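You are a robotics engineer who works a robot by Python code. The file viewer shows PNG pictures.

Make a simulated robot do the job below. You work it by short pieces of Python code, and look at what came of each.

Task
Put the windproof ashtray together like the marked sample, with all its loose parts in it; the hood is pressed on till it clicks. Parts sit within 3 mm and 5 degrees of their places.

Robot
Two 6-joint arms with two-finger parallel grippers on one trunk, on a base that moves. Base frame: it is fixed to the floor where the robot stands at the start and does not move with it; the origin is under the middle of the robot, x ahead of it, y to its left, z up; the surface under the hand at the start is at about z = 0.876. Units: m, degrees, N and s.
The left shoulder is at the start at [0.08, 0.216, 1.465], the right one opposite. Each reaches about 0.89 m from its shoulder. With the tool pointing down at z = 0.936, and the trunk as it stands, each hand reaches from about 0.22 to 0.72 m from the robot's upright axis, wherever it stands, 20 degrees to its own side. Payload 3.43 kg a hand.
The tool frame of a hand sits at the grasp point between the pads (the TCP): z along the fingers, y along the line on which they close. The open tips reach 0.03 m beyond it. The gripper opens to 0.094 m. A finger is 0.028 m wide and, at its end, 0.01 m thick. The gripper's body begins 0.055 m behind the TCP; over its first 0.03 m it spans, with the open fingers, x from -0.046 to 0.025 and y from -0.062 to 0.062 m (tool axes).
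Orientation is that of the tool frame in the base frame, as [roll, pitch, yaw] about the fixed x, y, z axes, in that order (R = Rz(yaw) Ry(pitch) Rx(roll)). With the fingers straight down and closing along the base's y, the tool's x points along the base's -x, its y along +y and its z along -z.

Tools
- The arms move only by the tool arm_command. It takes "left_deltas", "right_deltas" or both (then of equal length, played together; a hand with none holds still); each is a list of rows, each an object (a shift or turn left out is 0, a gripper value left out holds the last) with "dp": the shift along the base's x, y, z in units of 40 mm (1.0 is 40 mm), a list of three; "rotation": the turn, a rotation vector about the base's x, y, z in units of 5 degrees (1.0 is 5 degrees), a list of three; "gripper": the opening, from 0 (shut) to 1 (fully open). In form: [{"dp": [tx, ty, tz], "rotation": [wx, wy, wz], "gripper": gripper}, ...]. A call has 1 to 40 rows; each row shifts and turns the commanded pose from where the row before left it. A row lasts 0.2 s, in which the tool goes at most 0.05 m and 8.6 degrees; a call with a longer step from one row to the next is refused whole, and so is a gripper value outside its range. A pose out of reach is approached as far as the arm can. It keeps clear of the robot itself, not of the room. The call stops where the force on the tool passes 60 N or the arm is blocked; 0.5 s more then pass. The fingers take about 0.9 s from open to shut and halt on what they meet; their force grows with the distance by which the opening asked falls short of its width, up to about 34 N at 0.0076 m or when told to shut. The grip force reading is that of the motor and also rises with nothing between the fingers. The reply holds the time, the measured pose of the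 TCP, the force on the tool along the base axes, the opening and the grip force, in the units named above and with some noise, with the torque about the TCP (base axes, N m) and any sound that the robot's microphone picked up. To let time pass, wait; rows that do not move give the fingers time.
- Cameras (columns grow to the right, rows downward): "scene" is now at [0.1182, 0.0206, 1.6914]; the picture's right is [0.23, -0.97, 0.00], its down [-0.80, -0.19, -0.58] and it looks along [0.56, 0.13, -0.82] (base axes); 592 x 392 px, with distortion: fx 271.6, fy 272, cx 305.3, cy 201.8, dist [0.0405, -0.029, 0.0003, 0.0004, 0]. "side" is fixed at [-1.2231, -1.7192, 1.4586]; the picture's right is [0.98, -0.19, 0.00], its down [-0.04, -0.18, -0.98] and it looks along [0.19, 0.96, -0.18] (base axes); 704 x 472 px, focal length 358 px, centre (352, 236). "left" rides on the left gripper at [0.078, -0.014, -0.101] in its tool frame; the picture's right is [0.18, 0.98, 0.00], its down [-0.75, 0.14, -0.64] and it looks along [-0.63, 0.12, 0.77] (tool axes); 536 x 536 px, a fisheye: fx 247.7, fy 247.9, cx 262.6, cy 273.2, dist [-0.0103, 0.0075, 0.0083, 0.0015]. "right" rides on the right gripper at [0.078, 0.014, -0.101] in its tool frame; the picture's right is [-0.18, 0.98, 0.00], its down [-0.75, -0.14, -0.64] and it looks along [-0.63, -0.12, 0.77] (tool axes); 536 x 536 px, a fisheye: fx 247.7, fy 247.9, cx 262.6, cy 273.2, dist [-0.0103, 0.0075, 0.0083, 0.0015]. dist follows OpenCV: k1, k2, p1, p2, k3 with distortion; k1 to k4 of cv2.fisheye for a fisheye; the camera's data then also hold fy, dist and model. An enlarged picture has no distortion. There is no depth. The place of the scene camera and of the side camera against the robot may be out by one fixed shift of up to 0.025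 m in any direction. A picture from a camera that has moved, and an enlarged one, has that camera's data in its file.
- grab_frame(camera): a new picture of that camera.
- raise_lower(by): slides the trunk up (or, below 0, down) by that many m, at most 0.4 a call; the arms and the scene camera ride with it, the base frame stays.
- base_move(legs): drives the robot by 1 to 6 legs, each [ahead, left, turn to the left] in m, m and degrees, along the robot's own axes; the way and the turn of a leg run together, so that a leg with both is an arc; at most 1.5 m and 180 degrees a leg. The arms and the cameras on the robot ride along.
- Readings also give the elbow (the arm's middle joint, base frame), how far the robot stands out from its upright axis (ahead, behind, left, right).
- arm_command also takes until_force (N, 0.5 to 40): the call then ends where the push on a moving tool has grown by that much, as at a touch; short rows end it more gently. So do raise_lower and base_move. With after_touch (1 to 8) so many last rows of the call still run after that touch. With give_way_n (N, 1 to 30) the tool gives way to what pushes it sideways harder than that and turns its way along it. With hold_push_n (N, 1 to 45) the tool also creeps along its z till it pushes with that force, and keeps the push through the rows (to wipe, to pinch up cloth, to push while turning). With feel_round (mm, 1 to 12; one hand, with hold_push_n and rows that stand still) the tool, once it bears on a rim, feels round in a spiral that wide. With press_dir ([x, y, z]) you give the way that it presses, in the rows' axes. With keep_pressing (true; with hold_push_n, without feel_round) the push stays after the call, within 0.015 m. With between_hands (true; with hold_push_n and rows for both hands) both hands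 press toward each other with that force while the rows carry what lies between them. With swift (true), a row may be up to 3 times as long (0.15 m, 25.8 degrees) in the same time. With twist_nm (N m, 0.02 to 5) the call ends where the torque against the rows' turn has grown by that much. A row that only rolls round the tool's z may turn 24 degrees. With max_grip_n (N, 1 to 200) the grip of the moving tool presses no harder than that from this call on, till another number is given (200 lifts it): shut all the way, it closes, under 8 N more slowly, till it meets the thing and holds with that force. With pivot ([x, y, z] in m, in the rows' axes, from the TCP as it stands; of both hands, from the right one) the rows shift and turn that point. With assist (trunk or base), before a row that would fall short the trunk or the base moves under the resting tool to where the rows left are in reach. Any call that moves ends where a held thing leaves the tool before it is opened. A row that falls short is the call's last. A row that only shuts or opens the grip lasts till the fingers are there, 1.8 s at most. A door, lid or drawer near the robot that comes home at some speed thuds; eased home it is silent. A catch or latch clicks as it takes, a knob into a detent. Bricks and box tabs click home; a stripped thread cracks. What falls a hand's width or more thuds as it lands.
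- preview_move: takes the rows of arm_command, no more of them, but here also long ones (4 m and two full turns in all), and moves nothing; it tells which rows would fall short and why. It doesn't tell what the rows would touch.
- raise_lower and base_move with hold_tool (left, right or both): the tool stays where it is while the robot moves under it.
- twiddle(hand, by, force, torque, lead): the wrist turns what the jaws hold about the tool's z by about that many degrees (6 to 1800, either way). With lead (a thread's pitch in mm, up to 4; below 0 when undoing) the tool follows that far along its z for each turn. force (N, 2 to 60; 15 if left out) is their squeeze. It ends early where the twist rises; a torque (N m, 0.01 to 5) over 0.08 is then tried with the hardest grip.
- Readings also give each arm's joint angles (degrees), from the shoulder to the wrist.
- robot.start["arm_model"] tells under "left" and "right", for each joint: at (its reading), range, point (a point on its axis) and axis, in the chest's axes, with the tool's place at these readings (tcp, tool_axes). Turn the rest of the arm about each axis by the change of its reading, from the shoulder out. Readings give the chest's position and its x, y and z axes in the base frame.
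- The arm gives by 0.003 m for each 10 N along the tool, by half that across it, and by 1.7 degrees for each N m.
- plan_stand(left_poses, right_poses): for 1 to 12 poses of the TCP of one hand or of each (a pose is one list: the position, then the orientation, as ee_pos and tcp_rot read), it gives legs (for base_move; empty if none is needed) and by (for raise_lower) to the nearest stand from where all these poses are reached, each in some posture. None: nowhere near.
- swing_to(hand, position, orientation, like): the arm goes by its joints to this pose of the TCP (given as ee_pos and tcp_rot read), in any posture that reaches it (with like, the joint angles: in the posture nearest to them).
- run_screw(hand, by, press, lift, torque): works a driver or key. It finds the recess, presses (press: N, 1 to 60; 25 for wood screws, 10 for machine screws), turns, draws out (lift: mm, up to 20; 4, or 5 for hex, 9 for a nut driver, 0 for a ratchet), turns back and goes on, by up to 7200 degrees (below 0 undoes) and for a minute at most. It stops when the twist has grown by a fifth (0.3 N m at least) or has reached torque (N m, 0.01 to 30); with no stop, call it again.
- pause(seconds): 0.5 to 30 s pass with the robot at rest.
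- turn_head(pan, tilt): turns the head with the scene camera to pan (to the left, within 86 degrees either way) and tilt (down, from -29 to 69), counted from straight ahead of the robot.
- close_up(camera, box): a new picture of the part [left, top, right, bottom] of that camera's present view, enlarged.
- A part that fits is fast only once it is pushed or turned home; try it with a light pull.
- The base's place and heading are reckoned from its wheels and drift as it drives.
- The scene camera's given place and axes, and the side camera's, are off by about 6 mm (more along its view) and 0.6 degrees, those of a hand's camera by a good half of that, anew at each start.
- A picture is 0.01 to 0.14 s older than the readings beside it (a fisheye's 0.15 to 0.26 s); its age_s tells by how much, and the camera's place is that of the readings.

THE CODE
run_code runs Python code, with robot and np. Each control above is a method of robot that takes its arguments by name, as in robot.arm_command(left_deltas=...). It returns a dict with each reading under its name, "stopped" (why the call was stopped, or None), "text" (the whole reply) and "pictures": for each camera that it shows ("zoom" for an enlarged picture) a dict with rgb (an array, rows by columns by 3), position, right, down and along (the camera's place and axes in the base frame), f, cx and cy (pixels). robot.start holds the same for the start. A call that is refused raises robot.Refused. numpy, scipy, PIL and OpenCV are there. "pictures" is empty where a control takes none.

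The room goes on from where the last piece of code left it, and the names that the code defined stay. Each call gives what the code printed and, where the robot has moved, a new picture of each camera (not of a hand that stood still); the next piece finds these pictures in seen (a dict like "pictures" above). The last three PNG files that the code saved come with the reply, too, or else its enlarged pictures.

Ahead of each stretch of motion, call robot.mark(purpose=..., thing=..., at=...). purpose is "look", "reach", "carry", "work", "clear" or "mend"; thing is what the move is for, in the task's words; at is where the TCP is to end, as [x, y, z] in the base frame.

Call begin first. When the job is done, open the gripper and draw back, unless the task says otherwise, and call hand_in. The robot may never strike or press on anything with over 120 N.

Request:
begin()

```text
The code runs in /workdir/runs/start0.
clock: 0.0
left_ee_pos: [0.5464, 0.3507, 0.9999]
left_tcp_rot: [180.0, 0.1, 180.0]
left_wrist_force: [0.4, 0.3, 0.2]
left_torque: [0.03, 0.04, -0.02]
left_finger_gap: 0.0941
left_grasp_force: 0.0
left_joint angles: [16.2, 22.6, 0.0, 85.0, 0.0, -107.6, -16.2]
left_elbow: [0.2463, 0.2644, 1.1472]
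right_ee_pos: [0.6356, -0.1098, 1.1089]
right_tcp_rot: [179.9, 0.0, 179.9]
right_wrist_force: [0.0, 0.7, 0.1]
right_torque: [0.03, -0.01, -0.01]
right_finger_gap: 0.094
right_grasp_force: 0.0
right_joint angles: [-10.8, 40.2, 0.0, 75.0, 0.0, -115.2, 10.8]
right_elbow: [0.3392, -0.1672, 1.2108]
trunk travel left (down, up): [-0.796, 0.044]
robot x, y, heading: [-0.0012, 0.0001, 0.1]
stands out: [0.682, 0.332, 0.414, 0.304]
chest position: [-0.0, 0.0001, 1.4648]
chest axes: [[1.0, 0.0, -0.0003], [0.0, 1.0, -0.0001], [0.0003, 0.0001, 1.0]]
head pan, tilt: [13.2, 54.8]
at 0 s; pictures: scene, right, left, side
```

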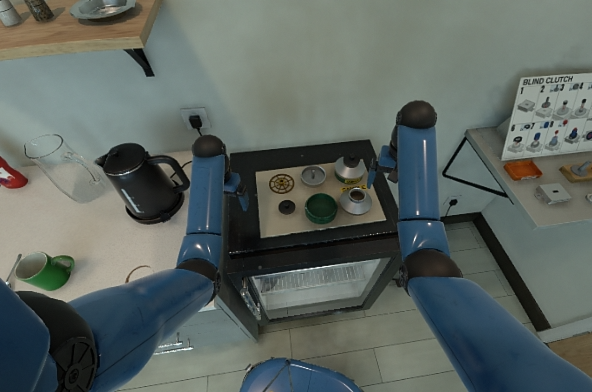

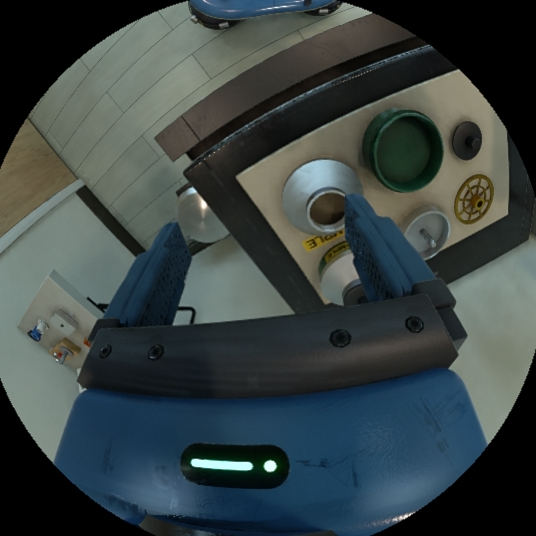

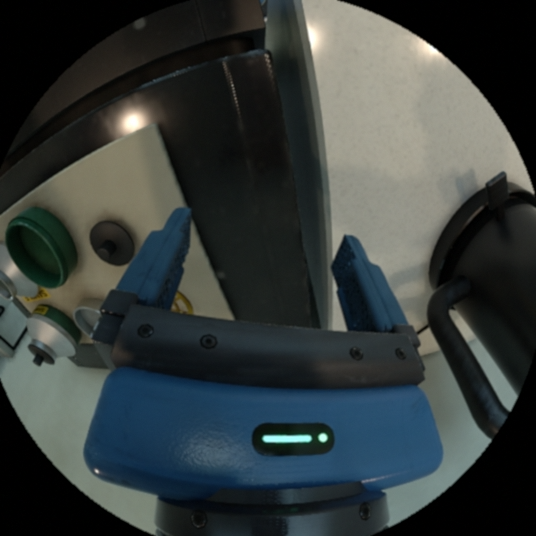

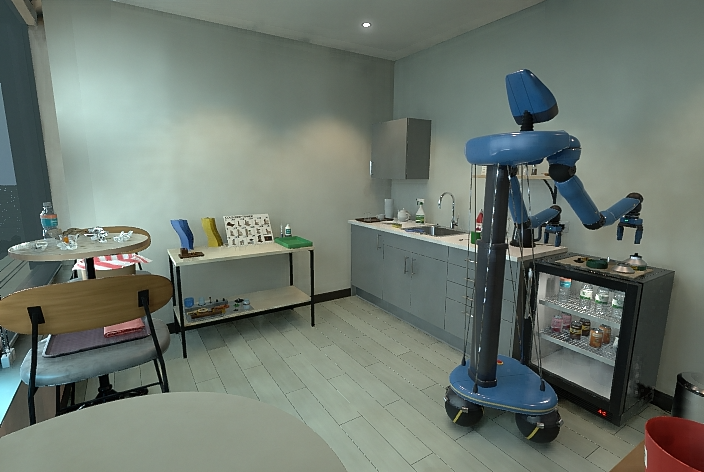

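```python
from PIL import Image
import cv2
def save(p,n): Image.fromarray(p['rgb']).save(n)
r=robot.close_up(camera='scene',box=[255,145,385,235]); z1=r['pictures']['zoom']; save(z1,'z1.png')
print({k:v for k,v in z1.items() if k!='rgb'}, z1['rgb'].shape)
r=robot.close_up(camera='right',box=[275,95,505,325]); z2=r['pictures']['zoom']; save(z2,'z2.png')
print({k:v for k,v in z2.items() if k!='rgb'})
r=robot.close_up(camera='side',box=[565,235,660,295]); z3=r['pictures']['zoom']; save(z3,'z3.png')
print(robot.start.keys())
print({k:{a:b for a,b in v.items() if a!='rgb'} for k,v in robot.start['pictures'].items()})
```

```text
{'position': array([0.1182, 0.0206, 1.6914]), 'right': array([ 0.2278, -0.9737,  0.    ]), 'down': array([-0.7957, -0.1861, -0.5763]), 'along': array([ 0.5612,  0.1313, -0.8172]), 'f': 1187.0, 'cx': 232.1, 'cy': 247.5, 'age_s': 0.12} (393, 592, 3)
{'position': array([ 0.5581, -0.0943,  1.2086]), 'right': array([ 1.857e-01,  9.826e-01, -7.000e-04]), 'down': array([ 0.7529, -0.1418,  0.6428]), 'along': array([ 0.6315, -0.1199, -0.7661]), 'f': 217.4, 'cx': 69.6, 'cy': 466.0, 'age_s': 0.18}
dict_keys(['stopped', 'text', 'clock', 'left_ee_pos', 'left_tcp_rot', 'left_wrist_force', 'left_torque', 'left_finger_gap', 'left_grasp_force', 'left_joint angles', 'left_elbow', 'right_ee_pos', 'right_tcp_rot', 'right_wrist_force', 'right_torque', 'right_finger_gap', 'right_grasp_force', 'right_joint angles', 'right_elbow', 'trunk travel left (down, up)', 'robot x, y, heading', 'stands out', 'chest position', 'chest axes', 'head pan, tilt', 'pictures', 'arm_model'])
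{'scene': {'position': array([0.1182, 0.0206, 1.6914]), 'right': array([ 0.2278, -0.9737,  0.    ]), 'down': array([-0.7957, -0.1861, -0.5763]), 'along': array([ 0.5612,  0.1313, -0.8172]), 'f': 271.6, 'cx': 305.3, 'cy': 201.8, 'fy': 272.0, 'dist': array([ 0.0405, -0.029 ,  0.0003,  0.0004,  0.    ]), 'model': 'radial', 'age_s': 0.12}, 'right': {'position': array([ 0.5581, -0.0943,  1.2086]), 'right': array([ 1.857e-01,  9.826e-01, -7.000e-04]), 'down': array([ 0.7529, -0.1418,  0.6428]), 'along': array([ 0.6315, -0.1199, -0.7661]), 'f': 247.7, 'cx': 262.6, 'cy': 273.2, 'fy': 247.9, 'dist': array([-0.0103,  0.0075,  0.0083,  0.0015]), 'model': 'fisheye', 'age_s': 0.18}, 'left': {'position': array([0.4707, 0.3371, 1.1005]), 'right': array([-1.840e-01,  9.829e-01,  8.000e-04]), 'down': array([0.7541, 0.1406, 0.6415]), 'along': array([ 0.6305,  0.1187, -0.7671]), 'f': 247.7, 'cx': 262.6, 'cy': 273.2, 'fy': 247.9, 'dist': array([-0.0103,  0.0075,  0.0083,  0.0015]), 'model': 'fisheye', 'age_s': 0.236}, 'side': {'position': array([-1.2231, -1.7192,  1.4586]), 'right': array([ 0.9809, -0.1944,  0.    ]), 'down': array([-0.0352, -0.1777, -0.9835]), 'along': array([ 0.1912,  0.9647, -0.1811]), 'f': 358.5, 'cx': 352.0, 'cy': 236.0, 'age_s': 0.111}}
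at 0 s; pictures: z1.png, z2.png, z3.png
```

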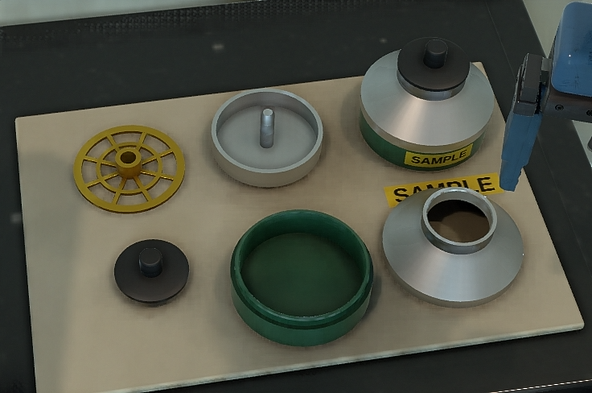

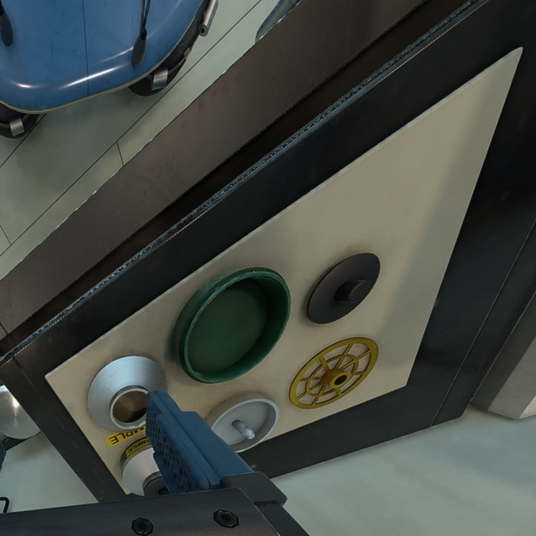

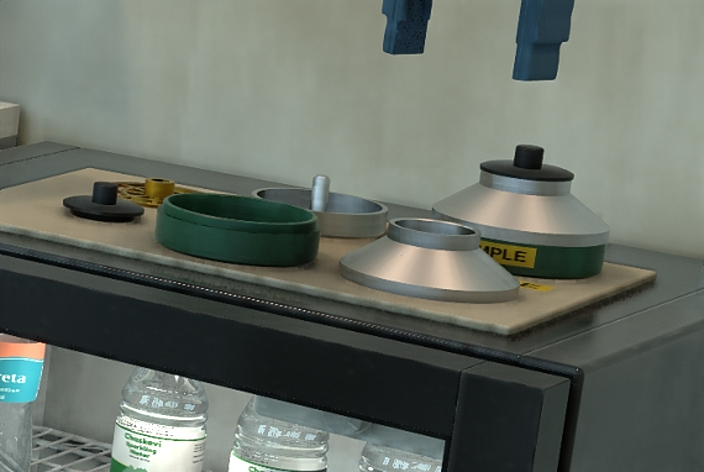

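```python
Z={}
def zoom(cam,box,name):
    r=robot.close_up(camera=cam,box=box); p=r['pictures']['zoom']; Z[name]=p; save(p,name+'.png')
    print(name,p['rgb'].shape,{k:v for k,v in p.items() if k in('f','cx','cy')})
    return p
zoom('scene',[264,158,330,202],'sA')
zoom('scene',[274,186,340,230],'sB')
zoom('scene',[308,150,410,218],'sC')
```

```text
sA (393, 592, 3) {'f': 2430.0, 'cx': 370.1, 'cy': 390.9}
sB (393, 592, 3) {'f': 2425.3, 'cx': 280.9, 'cy': 141.0}
sC (393, 592, 3) {'f': 1572.5, 'cx': -13.1, 'cy': 299.0}
at 0 s; pictures: sA.png, sB.png, sC.png
```

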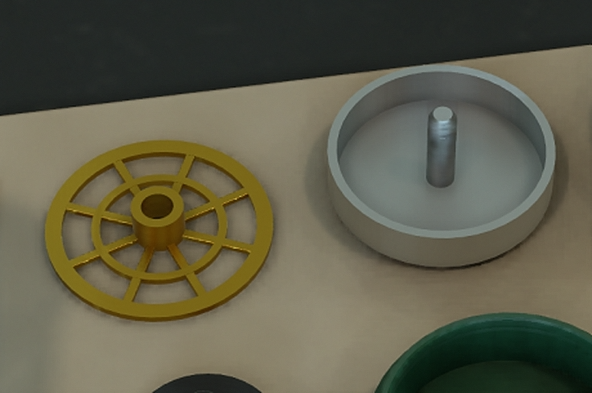

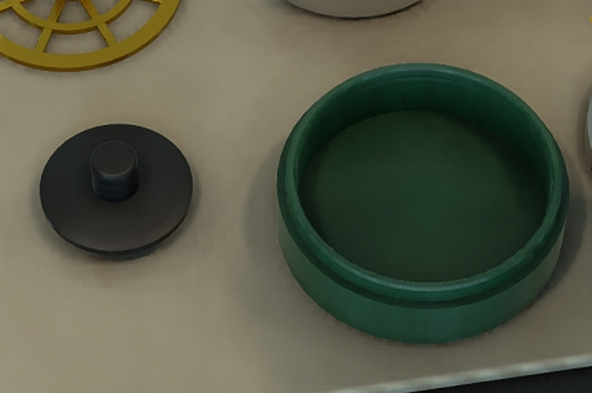

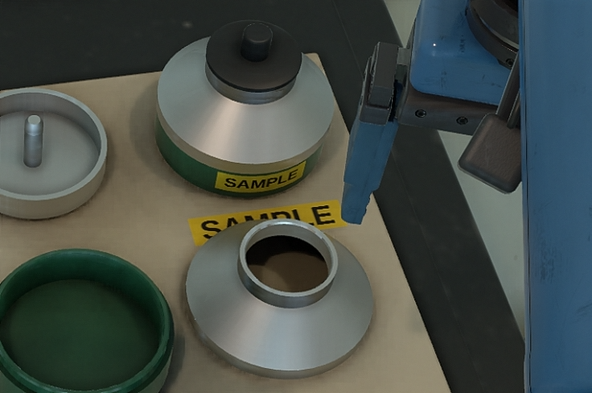

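```python
zoom('side',[570,248,612,276],'dA')
zoom('side',[594,248,636,276],'dB')
zoom('side',[608,250,650,278],'dC')
```

```text
dA (472, 704, 3) {'f': 5736.4, 'cx': -3472.0, 'cy': -180.0}
dB (472, 704, 3) {'f': 5736.4, 'cx': -3856.0, 'cy': -180.0}
dC (472, 704, 3) {'f': 5736.4, 'cx': -4080.0, 'cy': -212.0}
at 0 s; pictures: dA.png, dB.png, dC.png
```

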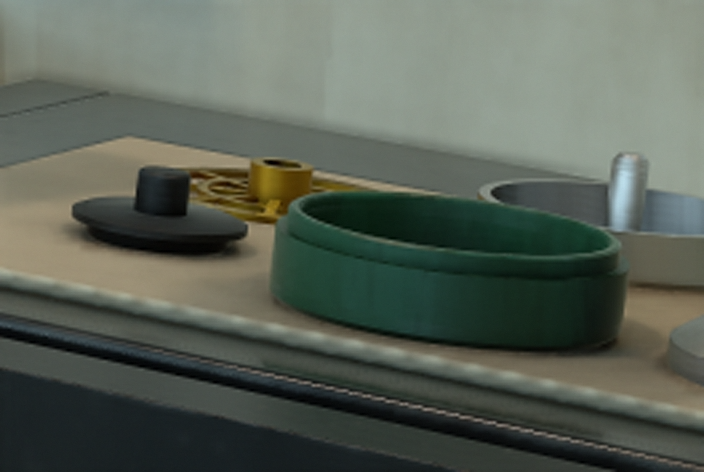

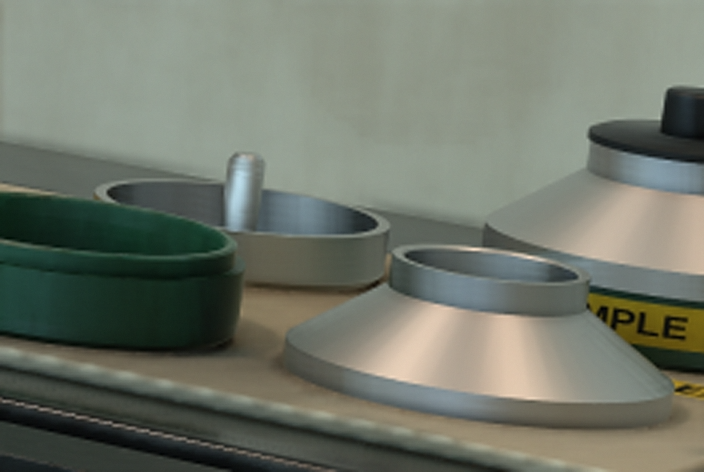

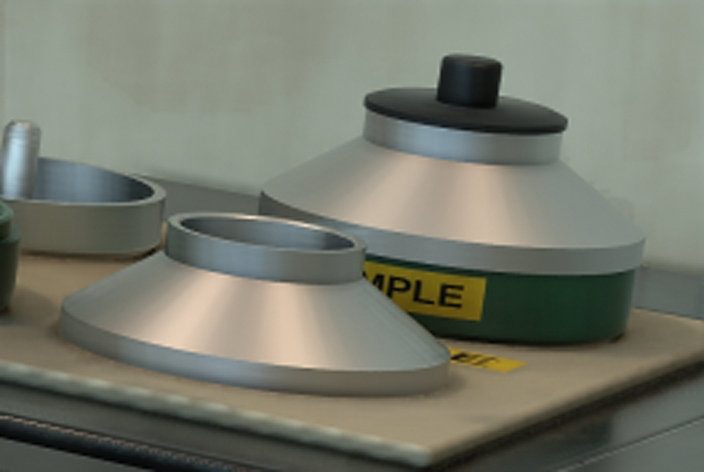

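```python
def ray(p,u,v):
    f=p['f']; fy=p.get('fy',f); m=p.get('model')
    K=np.array([[f,0,p['cx']],[0,fy,p['cy']],[0,0,1.]])
    pt=np.array([[[u,v]]],float)
    if m=='fisheye':
        xd=(u-p['cx'])/f; yd=(v-p['cy'])/fy; rd=np.hypot(xd,yd); k=p['dist']; th=rd
        for i in range(20):
            th-= (th*(1+k[0]*th**2+k[1]*th**4+k[2]*th**6+k[3]*th**8)-rd)/(1+3*k[0]*th**2+5*k[1]*th**4+7*k[2]*th**6+9*k[3]*th**8)
        c=np.array([np.sin(th)*xd/rd,np.sin(th)*yd/rd,np.cos(th)])
    elif m=='radial':
        x,y=cv2.undistortPoints(pt,K,np.array(p['dist']))[0,0]; c=np.array([x,y,1])
    else: c=np.array([(u-p['cx'])/f,(v-p['cy'])/fy,1])
    d=c[0]*np.array(p['right'])+c[1]*np.array(p['down'])+c[2]*np.array(p['along'])
    return np.array(p['position']),d/np.linalg.norm(d)
def proj(p,X):
    X=np.atleast_2d(X)-np.array(p['position'])
    c=np.stack([X@np.array(p['right']),X@np.array(p['down']),X@np.array(p['along'])],1)
    f=p['f']; fy=p.get('fy',f); m=p.get('model')
    if m=='fisheye':
        r=np.hypot(c[:,0],c[:,1]); th=np.arctan2(r,c[:,2]); k=p['dist']
        rd=th*(1+k[0]*th**2+k[1]*th**4+k[2]*th**6+k[3]*th**8)
        x=rd*c[:,0]/r; y=rd*c[:,1]/r
    else:
        x=c[:,0]/c[:,2]; y=c[:,1]/c[:,2]
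        if m=='radial':
            k1,k2,p1,p2,k3=p['dist']; r2=x*x+y*y; s=1+k1*r2+k2*r2**2+k3*r2**3
            x,y=x*s+2*p1*x*y+p2*(r2+2*x*x), y*s+p1*(r2+2*y*y)+2*p2*x*y
    return np.stack([f*x+p['cx'],fy*y+p['cy']],1)
def onz(p,u,v,z):
    o,d=ray(p,u,v); return o+d*(z-o[2])/d[2]
def tri(obs):
    A=np.zeros((3,3));b=np.zeros(3);R=[]
    for p,u,v in obs:
        o,d=ray(p,u,v); M=np.eye(3)-np.outer(d,d); A+=M;b+=M@o;R.append((o,M))
    X=np.linalg.solve(A,b); return X,[float(np.linalg.norm(M@(X-o)).round(4)) for o,M in R]
np.set_printoptions(precision=4,suppress=True)
S0=robot.start['pictures']
def crop(p,box,k,name):
    l,t,r,b=box
    im=Image.fromarray(p['rgb'][t:b,l:r]).resize(((r-l)*k,(b-t)*k),Image.BICUBIC); im.save(name)
zoom('right',[355,100,455,200],'rA')
zoom('right',[395,165,500,270],'rB')
zoom('right',[275,150,375,250],'rC')
```

```text
rA (536, 536, 3) {'f': 633.3, 'cx': -256.7, 'cy': 725.7}
rB (536, 536, 3) {'f': 555.4, 'cx': -329.8, 'cy': 468.9}
rC (536, 536, 3) {'f': 1079.4, 'cx': -50.5, 'cy': 637.0}
at 0 s; pictures: rA.png, rB.png, rC.png
```

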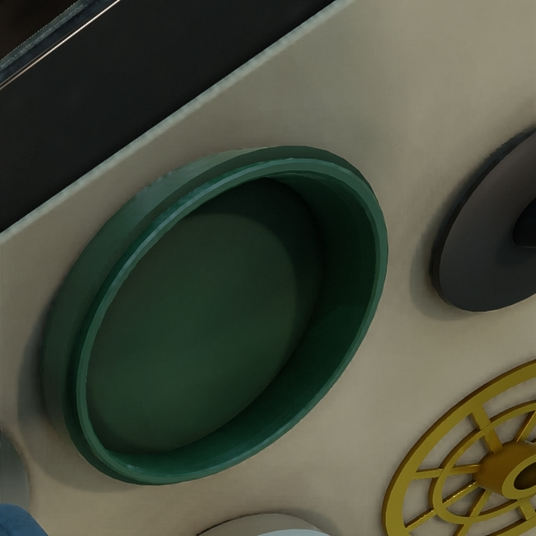

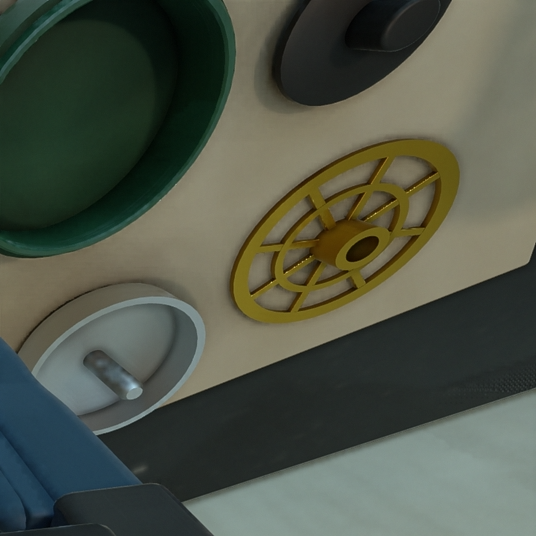

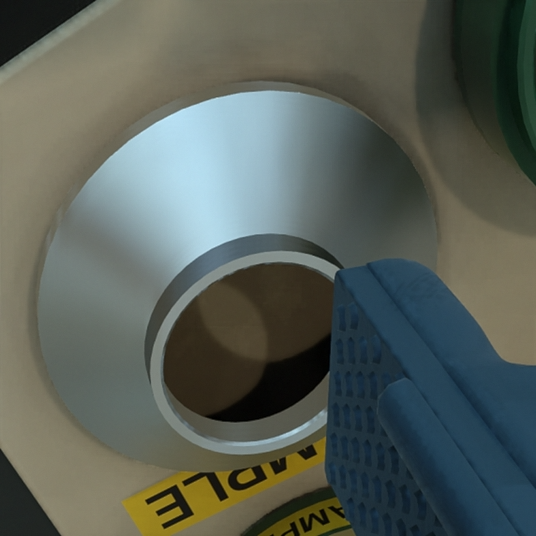

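```python
zoom('left',[80,210,145,275],'lA')
zoom('left',[0,195,100,295],'lB')
zoom('right',[440,110,495,165],'rD')
print('post top',tri([(Z['sA'],442,114),(Z['rB'],134,393),(Z['dB'],246,155)]),tri([(Z['sA'],442,114),(Z['rB'],134,393)]))
print('hub top',tri([(Z['sA'],157,206),(Z['rB'],362.5,249),(Z['dA'],281,162)]),tri([(Z['sA'],157,206),(Z['rB'],362.5,249)]))
print('hood top',tri([(Z['sC'],288,258),(Z['rC'],255,352),(Z['dC'],267,232)]))
```

```text
lA (536, 536, 3) {'f': 1271.3, 'cx': 1190.9, 'cy': 468.3}
lB (536, 536, 3) {'f': 505.6, 'cx': 927.6, 'cy': 369.2}
rD (536, 536, 3) {'f': 342.5, 'cx': -198.6, 'cy': 734.2}
post top (array([0.7998, 0.147 , 0.9146]), [0.0016, 0.0091, 0.0106]) (array([0.788 , 0.1465, 0.9243]), [0.0019, 0.0019])
hub top (array([0.7401, 0.255 , 0.8926]), [0.004, 0.0114, 0.0147]) (array([0.7295, 0.2553, 0.9027]), [0.002, 0.002])
hood top (array([ 0.7186, -0.0333,  0.9181]), [0.0059, 0.0088, 0.009])
at 0 s; pictures: lA.png, lB.png, rD.png
```

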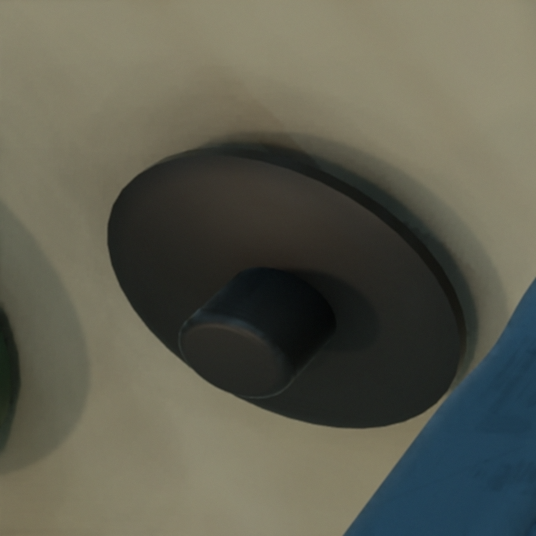

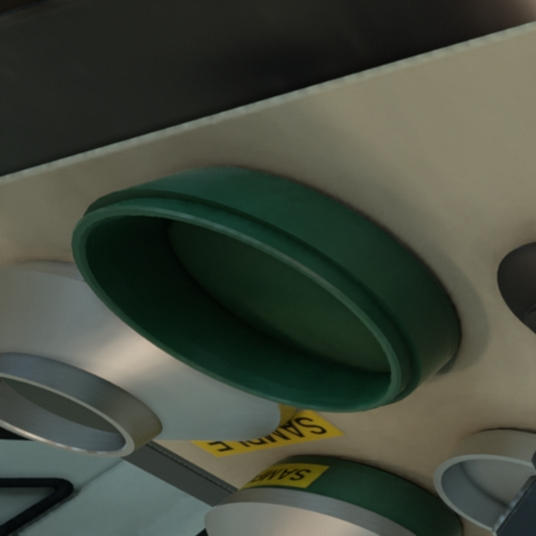

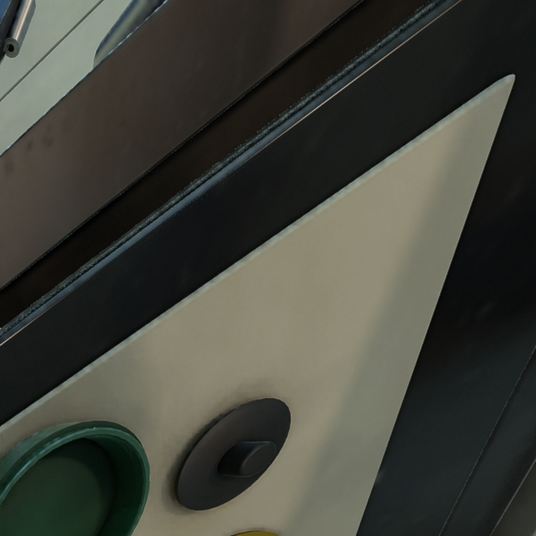

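```python
from scipy.optimize import least_squares
print('knob top LR',tri([(Z['lA'],236,355),(Z['rD'],258,460)]),tri([(Z['lA'],236,355),(Z['rD'],258,460),(Z['sB'],114,158)]))
print('mat corner', tri([(S0['left'],157,124),(Z['rD'],515,75)]))
def circ2d(P):
    P=np.array(P); A=np.c_[2*P[:,:2],np.ones(len(P))]; s=np.linalg.lstsq(A,(P[:,:2]**2).sum(1),rcond=None)[0]
    r=np.sqrt(s[2]+s[0]**2+s[1]**2); return np.array([s[0],s[1],r]),float(np.std(np.hypot(P[:,0]-s[0],P[:,1]-s[1])))
def fitz(p,pts,z): return circ2d([onz(p,u,v,z) for u,v in pts])
# bowl inner rim
bR=[(85,385),(100,315),(150,242),(215,195),(290,172),(345,192),(374,250),(355,330),(300,400),(230,450),(160,472),(105,450)]
bL=[(84,245),(100,220),(140,215),(220,234),(300,272),(360,321),(390,370),(380,397),(330,403),(240,381),(160,337),(105,288)]
bS=[(294,175),(320,115),(365,83),(420,72),(485,88),(535,131),(553,185),(528,243),(480,274),(425,283),(360,267),(310,226)]
for z in (0.90,0.91,0.92):
    print(z,fitz(Z['rA'],bR,z),fitz(Z['lB'],bL,z),fitz(Z['sB'],bS,z))
```

```text
knob top LR (array([0.6216, 0.1996, 0.9209]), [0.0015, 0.0015]) (array([0.6218, 0.2018, 0.9219]), [0.0013, 0.0034, 0.0036])
mat corner (array([0.4944, 0.2525, 0.8936]), [0.0041, 0.0041])
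0.9 (array([0.6413, 0.0935, 0.0536]), 0.001008756369676138) (array([0.6667, 0.0441, 0.0537]), 0.0011273598207873169) (array([0.6585, 0.0892, 0.0505]), 0.0004048231917381795)
0.91 (array([0.6386, 0.0874, 0.0518]), 0.0009760682177099332) (array([0.6569, 0.0587, 0.051 ]), 0.0010711323983041284) (array([0.6517, 0.0883, 0.0499]), 0.0003997079125906064)
0.92 (array([0.6359, 0.0813, 0.0501]), 0.0009433800657437791) (array([0.6471, 0.0734, 0.0484]), 0.001014904975820988) (array([0.6448, 0.0874, 0.0493]), 0.00039459263344304745)
at 0 s; pictures: none, as the robot has not moved
```

```python
D=[180,0,180]
print(robot.plan_stand(left_poses=[[0.785,0.145,0.935]+D,[0.785,0.145,1.02]+D,[0.725,0.25,0.927]+D,[0.637,0.082,0.93]+D,[0.637,0.082,1.05]+D,[0.62,0.2,0.93]+D],right_poses=[[0.71,-0.035,0.95]+D,[0.637,0.082,0.97]+D,[0.637,0.082,1.03]+D])['text'])
print(robot.start['arm_model'])
p0=np.array(robot.start['left_ee_pos'])
print(robot.preview_move(left_deltas=[{'dp':list((np.array([0.785,0.145,1.02])-p0)/0.04)},{'dp':[0,0,-0.085/0.04]}])['text'])
for uv in [(226,272),(400,254),(262,322),(365,307)]: print(uv,onz(S0['scene'],*uv,0.88),onz(S0['scene'],*uv,0.03))
for uv in [(283,358),(250,367),(340,372)]: print(uv,onz(S0['scene'],*uv,0.28))
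```

```text
legs: None
by: None
{'left': {'at': [16.22, 22.55, 0.0, 85.02, 0.0, -107.58, -16.22], 'range': [[-107.0, 107.0], [-66.0, 124.0], [0.0, 0.0], [2.0, 147.0], [-164.0, 164.0], [-115.0, 115.0], [-172.0, 172.0]], 'point': [[0.0795, 0.2155, 0.1021], [0.0796, 0.2155, 0.0002], [0.1196, 0.2272, -0.1002], [0.246, 0.2639, -0.3202], [0.3497, 0.2941, -0.3248], [0.5474, 0.3516, -0.2595], [0.5474, 0.3516, -0.3295]], 'axis': [[-0.0003, -0.0001, 1.0], [0.2793, -0.9602, 0.0], [0.0, 0.0, 0.0], [0.2793, -0.9602, 0.0], [-0.9153, -0.2662, -0.3023], [0.2793, -0.9602, 0.0], [-0.0002, -0.0001, 1.0]], 'slides': [False, False, False, False, False, False, False], 'tcp': [0.5474, 0.3516, -0.4645], 'tool_axes': [[-1.0, 0.0, -0.0002], [0.0, 1.0, 0.0001], [0.0002, 0.0001, -1.0]]}, 'right': {'at': [-10.82, 40.21, 0.0, 74.99, 0.0, -115.16, 10.83], 'range': [[-107.0, 107.0], [-66.0, 124.0], [0.0, 0.0], [2.0, 147.0], [-164.0, 164.0], [-115.0, 115.0], [-172.0, 172.0]], 'point': [[0.0795, -0.2157, 0.1021], [0.0796, -0.2157, 0.0002], [0.1485, -0.2025, -0.0828], [0.3372, -0.1665, -0.2526], [0.443, -0.1462, -0.2428], [0.6349, -0.1096, -0.1508], [0.635, -0.1096, -0.2208]], 'axis': [[0.0003, 0.0001, -1.0], [0.1878, -0.9822, 0.0], [0.0, 0.0, 0.0], [0.1878, -0.9822, 0.0], [0.8886, 0.1699, 0.4261], [0.1877, -0.9822, 0.0001], [0.0009, 0.0001, -1.0]], 'slides': [False, False, False, False, False, False, False], 'tcp': [0.6351, -0.1095, -0.3558], 'tool_axes': [[-1.0, 0.0001, -0.0009], [0.0001, 1.0, 0.0001], [0.0009, 0.0001, -1.0]]}}
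left hand would fall short: row 1, 2 (row 1: the arm is stretched; short by 0.092 m and 0.0 degrees; no clear posture reaches the last pose from here; it does with the base 0.1 m ahead and 0.0 to the left and the trunk moved by -0.15; with assist the robot looks for a place from which the rows are in reach)
(226, 272) [0.3627 0.3286 0.88  ] [0.6188 0.6513 0.03  ]
(400, 254) [ 0.5456 -0.1909  0.88  ] [ 0.9934 -0.4124  0.03  ]
(262, 322) [0.2518 0.1752 0.88  ] [0.3918 0.3371 0.03  ]
(365, 307) [ 0.3568 -0.0986  0.88  ] [ 0.6068 -0.2235  0.03  ]
(283, 358) [0.2298 0.1498 0.28  ]
(250, 367) [0.164  0.2824 0.28  ]
(340, 372) [ 0.2361 -0.1075  0.28  ]
at 0 s; pictures: scene, side
```

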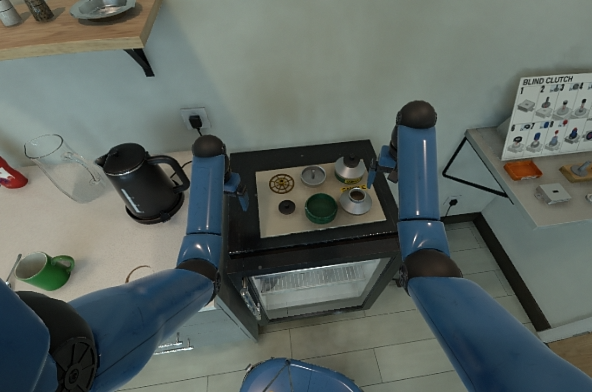

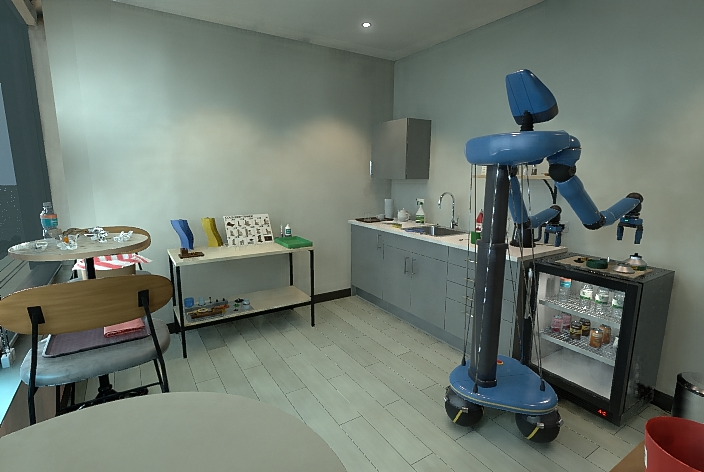

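```python
zoom('scene',[190,240,420,392],'sF')
zoom('side',[430,310,670,470],'dF')
zoom('scene',[90,110,270,230],'sK')
```

```text
sF (393, 592, 3) {'f': 703.9, 'cx': 296.9, 'cy': -95.7}
dF (472, 704, 3) {'f': 1051.7, 'cx': -228.8, 'cy': -215.7}
sK (393, 592, 3) {'f': 892.6, 'cx': 702.9, 'cy': 299.9}
at 0 s; pictures: sF.png, dF.png, sK.png
```

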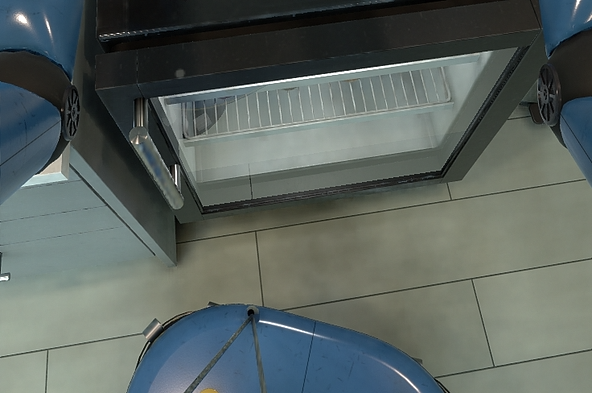

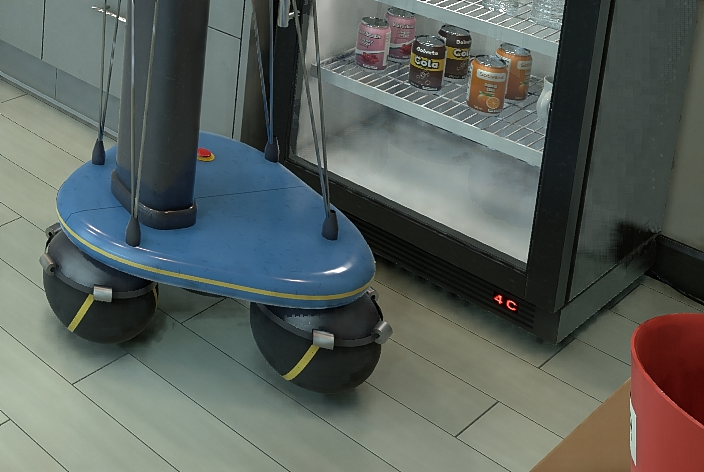

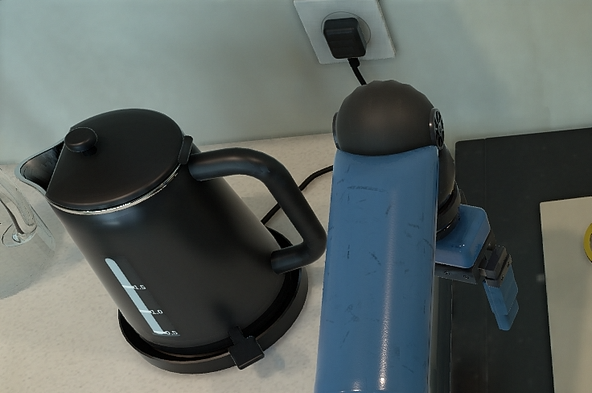

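```python
F=Z['sF'];G=Z['dF']
print('rod foot',tri([(F,251,311),(G,272,158)]))
print('estop',tri([(F,209,392),(G,205,156)]))
for uv in [(130,390),(150,345),(185,315),(230,304),(270,307),(320,321),(380,341),(420,365),(440,390)]: print('base',uv,onz(F,*uv,0.27))
for uv in [(153,325),(213,303),(420,360)]: print('wheel',uv,onz(F,*uv,0.17))
print('door top',onz(F,96,90,0.886),onz(F,540,30,0.886))
print('door bot',onz(F,182,224,0.1),onz(F,462,180,0.1))
print('counter corner',onz(F,68,178,0.86),onz(F,175,265,0.1),onz(F,0,282,0.1))
for z in (0.8,0.75,0.7): print('handle top',onz(F,138,133,z))
for z in (0.6,0.5,0.4): print('handle bot',onz(F,177,205,z))
print('handle bot',tri([(F,177,205),(G,283,24)]))
print('kettle base',onz(Z['sK'],212,298,0.89),'handle',onz(Z['sK'],318,245,0.95),onz(Z['sK'],265,165,1.07))
```

```text
rod foot (array([0.2345, 0.1233, 0.2543]), [0.0103, 0.0103])
estop (array([0.1027, 0.1623, 0.2518]), [0.0081, 0.0081])
base (130, 390) [0.0692 0.2941 0.27  ]
base (150, 345) [0.1369 0.2836 0.27  ]
base (185, 315) [0.193  0.2393 0.27  ]
base (230, 304) [0.2272 0.1674 0.27  ]
base (270, 307) [0.2388 0.0975 0.27  ]
base (320, 321) [0.238  0.0073 0.27  ]
base (380, 341) [ 0.2325 -0.0993  0.27  ]
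base (420, 365) [ 0.2137 -0.1707  0.27  ]
base (440, 390) [ 0.1866 -0.2076  0.27  ]
wheel (153, 325) [0.1694 0.3076 0.17  ]
wheel (213, 303) [0.2291 0.2094 0.17  ]
wheel (420, 360) [ 0.228  -0.1832  0.17  ]
door top [0.3561 0.3198 0.886 ] [ 0.5539 -0.1879  0.886 ]
door bot [0.3581 0.324  0.1   ] [ 0.5805 -0.2388  0.1   ]
counter corner [0.2601 0.3205 0.86  ] [0.2813 0.3132 0.1   ] [0.1721 0.6452 0.1   ]
handle top [0.3412 0.2785 0.8   ]
handle top [0.3537 0.293  0.75  ]
handle top [0.3662 0.3075 0.7   ]
handle bot [0.3055 0.244  0.6   ]
handle bot [0.3226 0.2645 0.5   ]
handle bot [0.3398 0.2849 0.4   ]
handle bot (array([0.3335, 0.2569, 0.4972]), [0.0131, 0.0131])
kettle base [0.548  0.6759 0.89  ] handle [0.6037 0.5542 0.95  ] [0.6031 0.5629 1.07  ]
at 0 s; pictures: none, as the robot has not moved
```

```python
robot.mark(purpose='reach',thing='ashtray liner',at=[0.681,0.281,1.0])
r=robot.base_move(legs=[[0.135,-0.07,0]]); print(r['text']); last=r
```

```text
clock: 2.5
left_ee_pos: [0.685, 0.2849, 0.9986]
left_tcp_rot: [-180.0, -0.1, -179.8]
left_wrist_force: [0.5, 0.2, -0.6]
left_torque: [-0.02, 0.02, -0.02]
left_finger_gap: 0.0941
left_grasp_force: 0.0
left_joint angles: [16.2, 22.6, 0.0, 84.9, 0.0, -107.5, -16.2]
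left_elbow: [0.384, 0.1962, 1.1436]
right_ee_pos: [0.7723, -0.1778, 1.108]
right_tcp_rot: [180.0, -0.1, -179.8]
right_wrist_force: [1.2, -1.1, 0.2]
right_torque: [0.0, 0.03, 0.03]
right_finger_gap: 0.094
right_grasp_force: 0.1
right_joint angles: [-10.8, 40.2, 0.0, 75.0, 0.0, -115.2, 10.8]
right_elbow: [0.4721, -0.2376, 1.2128]
trunk travel left (down, up): [-0.796, 0.044]
robot x, y, heading: [0.1362, -0.0724, 0.2]
stands out: [0.683, 0.394, 0.413, 0.369]
chest position: [0.1384, -0.0705, 1.4632]
chest axes: [[1.0, 0.0037, -0.0013], [-0.0037, 1.0, 0.0004], [0.0013, -0.0004, 1.0]]
head pan, tilt: [13.2, 54.8]
at 3 s; pictures: scene, right, left, side
```

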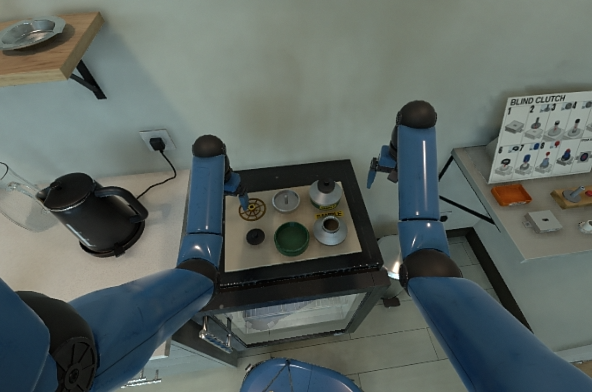

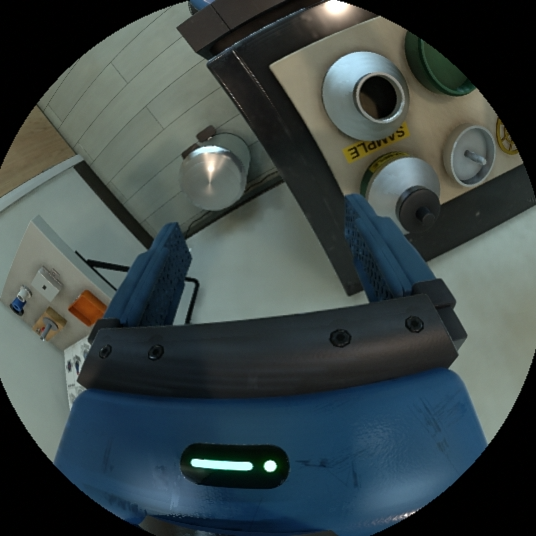

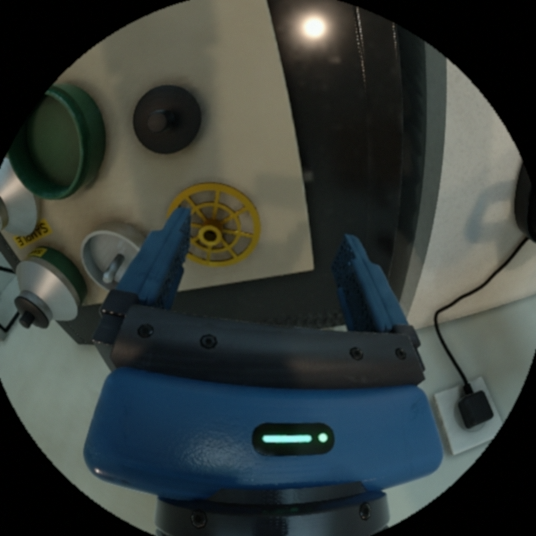

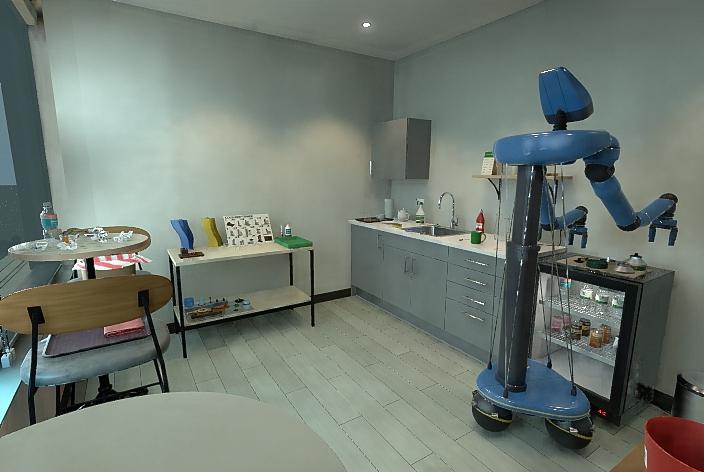

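```python
S1=dict(seen)
zoom('scene',[236,184,306,230],'s1A')
zoom('scene',[242,214,312,260],'s1B')
zoom('scene',[294,208,360,252],'s1C')
zoom('right',[315,45,415,145],'r1H')
zoom('right',[435,120,505,190],'r1L')
zoom('left',[125,80,210,165],'l1C')
zoom('left',[160,172,268,280],'l1G')
zoom('left',[72,215,152,295],'l1L')
zoom('left',[30,100,110,200],'l1B')
```

```text
s1A (393, 592, 3) {'f': 2301.3, 'cx': 586.0, 'cy': 152.2}
s1B (393, 592, 3) {'f': 2298.5, 'cx': 534.9, 'cy': -101.0}
s1C (393, 592, 3) {'f': 2430.0, 'cx': 102.4, 'cy': -55.8}
r1H (536, 536, 3) {'f': 527.8, 'cx': -76.3, 'cy': 842.1}
r1L (536, 536, 3) {'f': 311.6, 'cx': -132.4, 'cy': 668.0}
l1C (536, 536, 3) {'f': 798.9, 'cx': 686.5, 'cy': 915.4}
l1G (536, 536, 3) {'f': 1088.5, 'cx': 510.9, 'cy': 503.8}
l1L (536, 536, 3) {'f': 1041.2, 'cx': 1036.0, 'cy': 367.8}
l1B (536, 536, 3) {'f': 299.2, 'cx': 641.4, 'cy': 641.4}
at 3 s; pictures: l1G.png, l1L.png, l1B.png
```

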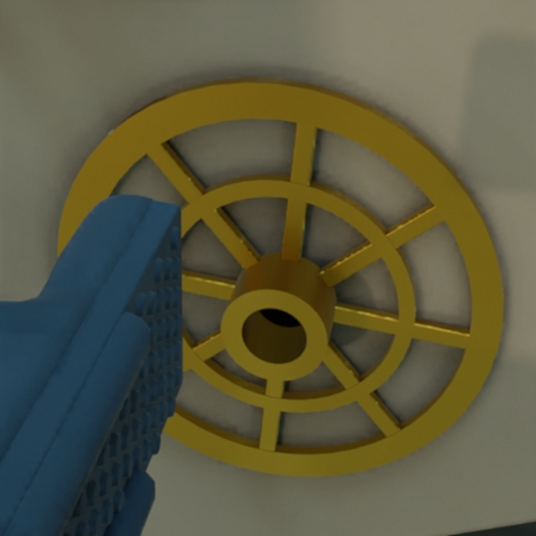

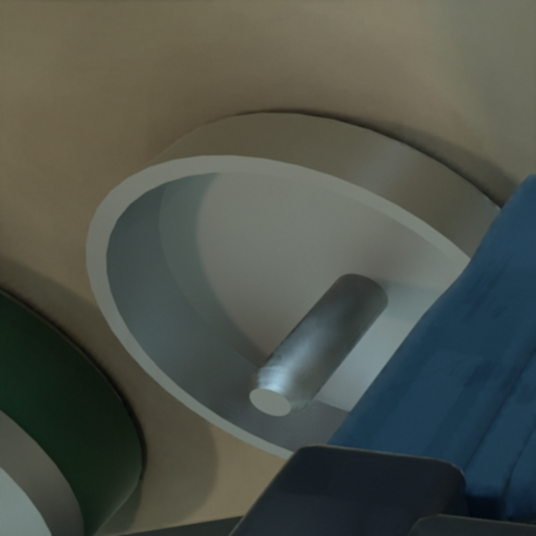

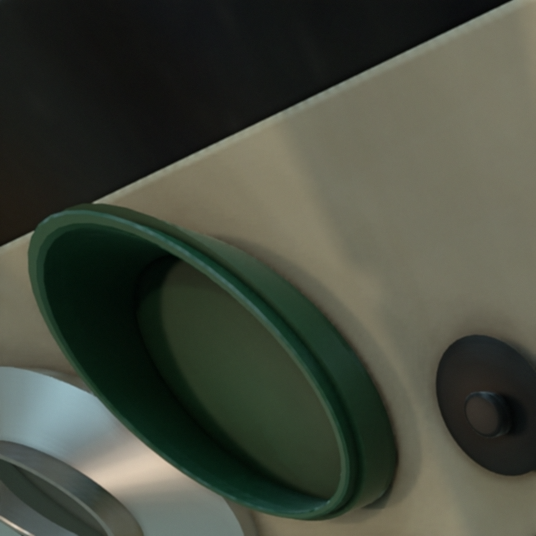

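```python
def side_by(names,out):
    ims=[Z[n]['rgb'] if isinstance(n,str) else n for n in names]; h=max(i.shape[0] for i in ims)
    Image.fromarray(np.hstack([np.pad(i,((0,h-i.shape[0]),(0,0),(0,0))) for i in ims])).save(out)
save(Z['s1A'],'a.png'); save(Z['r1L'],'b.png'); save(Z['l1C'],'c.png')
```

```text
at 3 s; pictures: a.png, b.png, c.png
```

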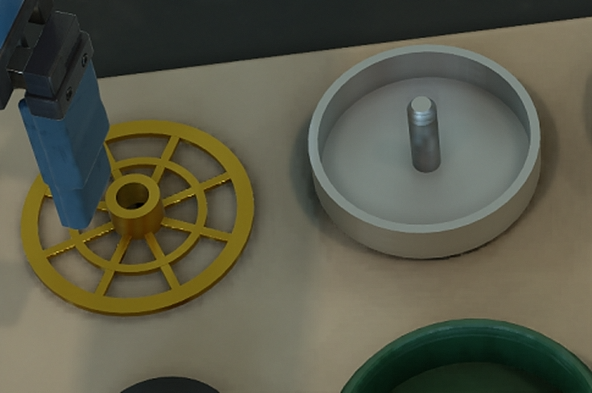

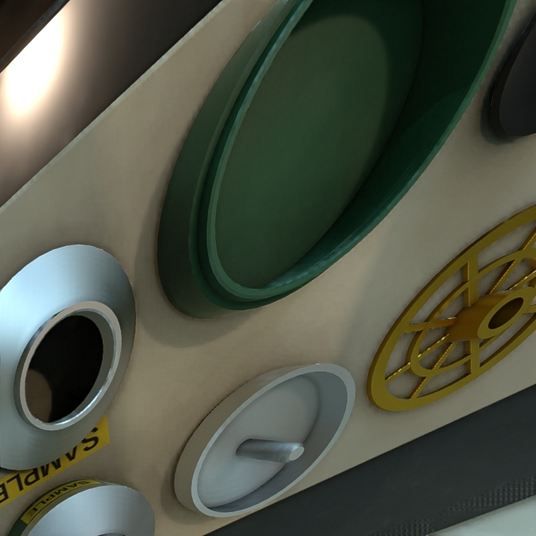

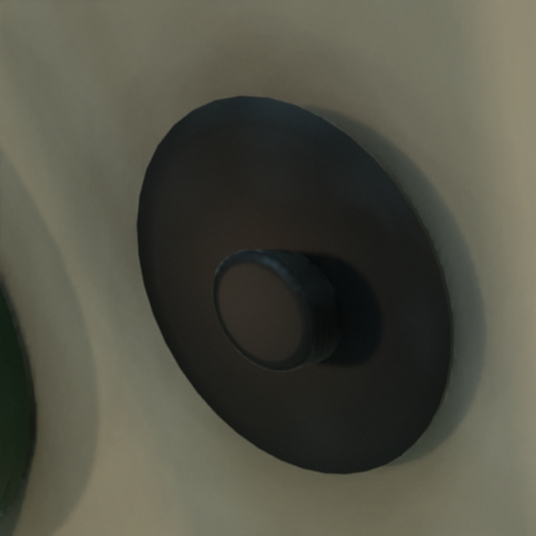

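```python
print('post top LR',tri([(Z['l1L'],270,402),(Z['r1L'],296.5,453)]), 'LS',tri([(Z['l1L'],270,402),(Z['s1A'],421,104)]))
print('hub top LR',tri([(Z['l1G'],274,336),(Z['r1L'],506,313)]),'LS',tri([(Z['l1G'],274,336),(Z['s1A'],133,196)]))
print('knob LL',tri([(Z['l1C'],260,312),(Z['lA'],232,359)]))
lin_out=[(87,250),(110,193),(160,163),(230,155),(320,171),(400,207),(455,246),(110,326),(170,394),(250,445)]
lin_in=[(107,255),(130,204),(180,177),(240,173),(320,189),(400,229),(130,328),(190,393),(270,442)]
for z in (0.91,0.913,0.916): print(z,fitz(Z['l1L'],lin_out,z),fitz(Z['l1L'],lin_in,z))
gr=[(503,310),(480,400),(410,459),(320,477),(220,462),(480,215),(400,128),(270,85),(160,103),(80,180)]
for z in (0.892,0.895,0.898): print(z,fitz(Z['l1G'],gr,z))
print(fitz(Z['l1G'],[(221,330),(272,289),(327,340),(277,380)],0.909),fitz(Z['l1G'],[(242,334),(273,308),(307,338),(275,364)],0.909))
from scipy.spatial.transform import Rotation as Rot
def pose(r,h): return np.array(r[h+'_ee_pos']),Rot.from_euler('xyz',r[h+'_tcp_rot'],degrees=True).as_matrix()
for i in range(4):
    g=robot.grab_frame(camera='left'); p=g['pictures']['left']; print(p['position'],p['along'],[ (k,g[k]) for k in g if k in('left_ee_pos','left_tcp_rot')])
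for n in ['l1C','l1G','l1L']: print(Z[n]['position'],Z[n]['along'])
```

```text
post top LR (array([0.7782, 0.1385, 0.9367]), [0.0011, 0.0011]) LS (array([0.7753, 0.1427, 0.9425]), [0.0012, 0.0012])
hub top LR (array([0.7248, 0.2437, 0.9138]), [0.0007, 0.0007]) LS (array([0.7153, 0.246 , 0.9297]), [0.0001, 0.0001])
knob LL (array([0.6306, 0.1927, 0.9137]), [0.0003, 0.0003])
0.91 (array([0.7849, 0.1344, 0.0476]), 0.00011369114313589334) (array([0.7843, 0.1334, 0.0427]), 0.0003117560520334205)
0.913 (array([0.7821, 0.1365, 0.0468]), 0.00011189412822858882) (array([0.7815, 0.1356, 0.042 ]), 0.00030682840105289346)
0.916 (array([0.7793, 0.1386, 0.0461]), 0.00011009711332128846) (array([0.7787, 0.1377, 0.0413]), 0.00030190075007239587)
0.892 (array([0.7316, 0.2433, 0.0473]), 0.0003640423047589585)
0.895 (array([0.7298, 0.2437, 0.0466]), 0.0003587866410713779)
0.898 (array([0.728 , 0.2441, 0.0459]), 0.00035353097738383176)
(array([0.7285, 0.2433, 0.0106]), 1.2890532396536759e-05) (array([0.7287, 0.2434, 0.0065]), 2.1772302754794817e-05)
[0.6069 0.2689 1.0998] [ 0.6283  0.1196 -0.7688] []
[0.6069 0.2689 1.0998] [ 0.6283  0.1196 -0.7688] []
[0.6069 0.2689 1.0998] [ 0.6283  0.1196 -0.7688] []
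[0.6069 0.2689 1.0998] [ 0.6283  0.1196 -0.7688] []
[0.6069 0.2689 1.0998] [ 0.6283  0.1196 -0.7688]
[0.6069 0.2689 1.0998] [ 0.6283  0.1196 -0.7688]
[0.6069 0.2689 1.0998] [ 0.6283  0.1196 -0.7688]
at 3 s; pictures: none, as the robot has not moved
```

```python
def Rdown(yaw=0): return Rot.from_euler('xyz',[180,0,180+yaw],degrees=True).as_matrix()
def rows_for(h,way,R=None,grip=None,step=0.03,nmin=2,p0=None):
    pm,R0=pose(last,h)
    if p0 is None: p0=pm
    W=np.array([p0]+[list(w) for w in way],float)
    for _ in range(3):   # round the corners
        if len(W)>2:
            N=[W[0]]
            for i in range(1,len(W)-1):
                a=W[i-1]-W[i]; b=W[i+1]-W[i]; la=np.linalg.norm(a); lb=np.linalg.norm(b)
                N+= [W[i]+a/la*min(0.25*la,0.02),W[i]+b/lb*min(0.25*lb,0.02)]
            W=np.array(N+[W[-1]])
    s=np.r_[0,np.cumsum(np.linalg.norm(np.diff(W,axis=0),axis=1))]
    rv=np.zeros(3) if R is None else Rot.from_matrix(R@R0.T).as_rotvec(degrees=True)
    n=int(max(nmin,np.ceil(s[-1]*1.3/step),np.ceil(np.linalg.norm(rv)*1.3/7)))
    t=np.linspace(0,1,n+1); e=0.5*t+0.5*(3*t**2-2*t**3)
    P=np.stack([np.interp(e*s[-1],s,W[:,k]) for k in range(3)],1)
    rows=[]
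    for i in range(n):
        row={'dp':[float(x) for x in (P[i+1]-P[i])/0.04],'rotation':[float(x) for x in rv*(e[i+1]-e[i])/5]}
        if grip is not None: row['gripper']=float(grip)
        rows.append(row)
    return rows
def show(r,h):
    print({k:r[k] for k in r if k.startswith(h) and 'elbow' not in k},'stopped:',r['stopped'],'t',r['clock'])
    for l in r['text'].split('\n'):
        if not l.startswith(('left_','right_','clock','chest','head pan','stands out','robot x')): print('  ',l)
def cmd(h,rows,**kw):
    global last
    last=robot.arm_command(**{h+'_deltas':rows},**kw); show(last,h); return last
def go(h,way,R=None,grip=None,step=0.03,nmin=2,**kw): return cmd(h,rows_for(h,way,R,grip,step,nmin),**kw)
rows=rows_for('left',[[0.779,0.1385,0.988]],Rdown(),0.4)
print(robot.preview_move(left_deltas=rows+[{'dp':[0,0,-1.2]}])['text'])
robot.mark(purpose='reach',thing='ashtray liner',at=[0.779,0.1385,0.988])
cmd('left',rows);
```

```text
every row is in reach
{'left_ee_pos': [0.7778, 0.1372, 0.9886], 'left_tcp_rot': [-180.0, -0.1, -179.7], 'left_wrist_force': [0.0, -0.9, 0.6], 'left_torque': [0.01, 0.0, -0.02], 'left_finger_gap': 0.0378, 'left_grasp_force': 0.0, 'left_joint angles': [-1.0, 35.8, 0.0, 61.1, 0.0, -97.0, 1.1], "left joints allow a turn about the tool's z of": [170.0, -170.0]} stopped: None t 4.7
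   left joints allow a turn about the tool's z of: [170.0, -170.0]
   trunk travel left (down, up): [-0.796, 0.044]
at 5 s; pictures: scene, left, side
```

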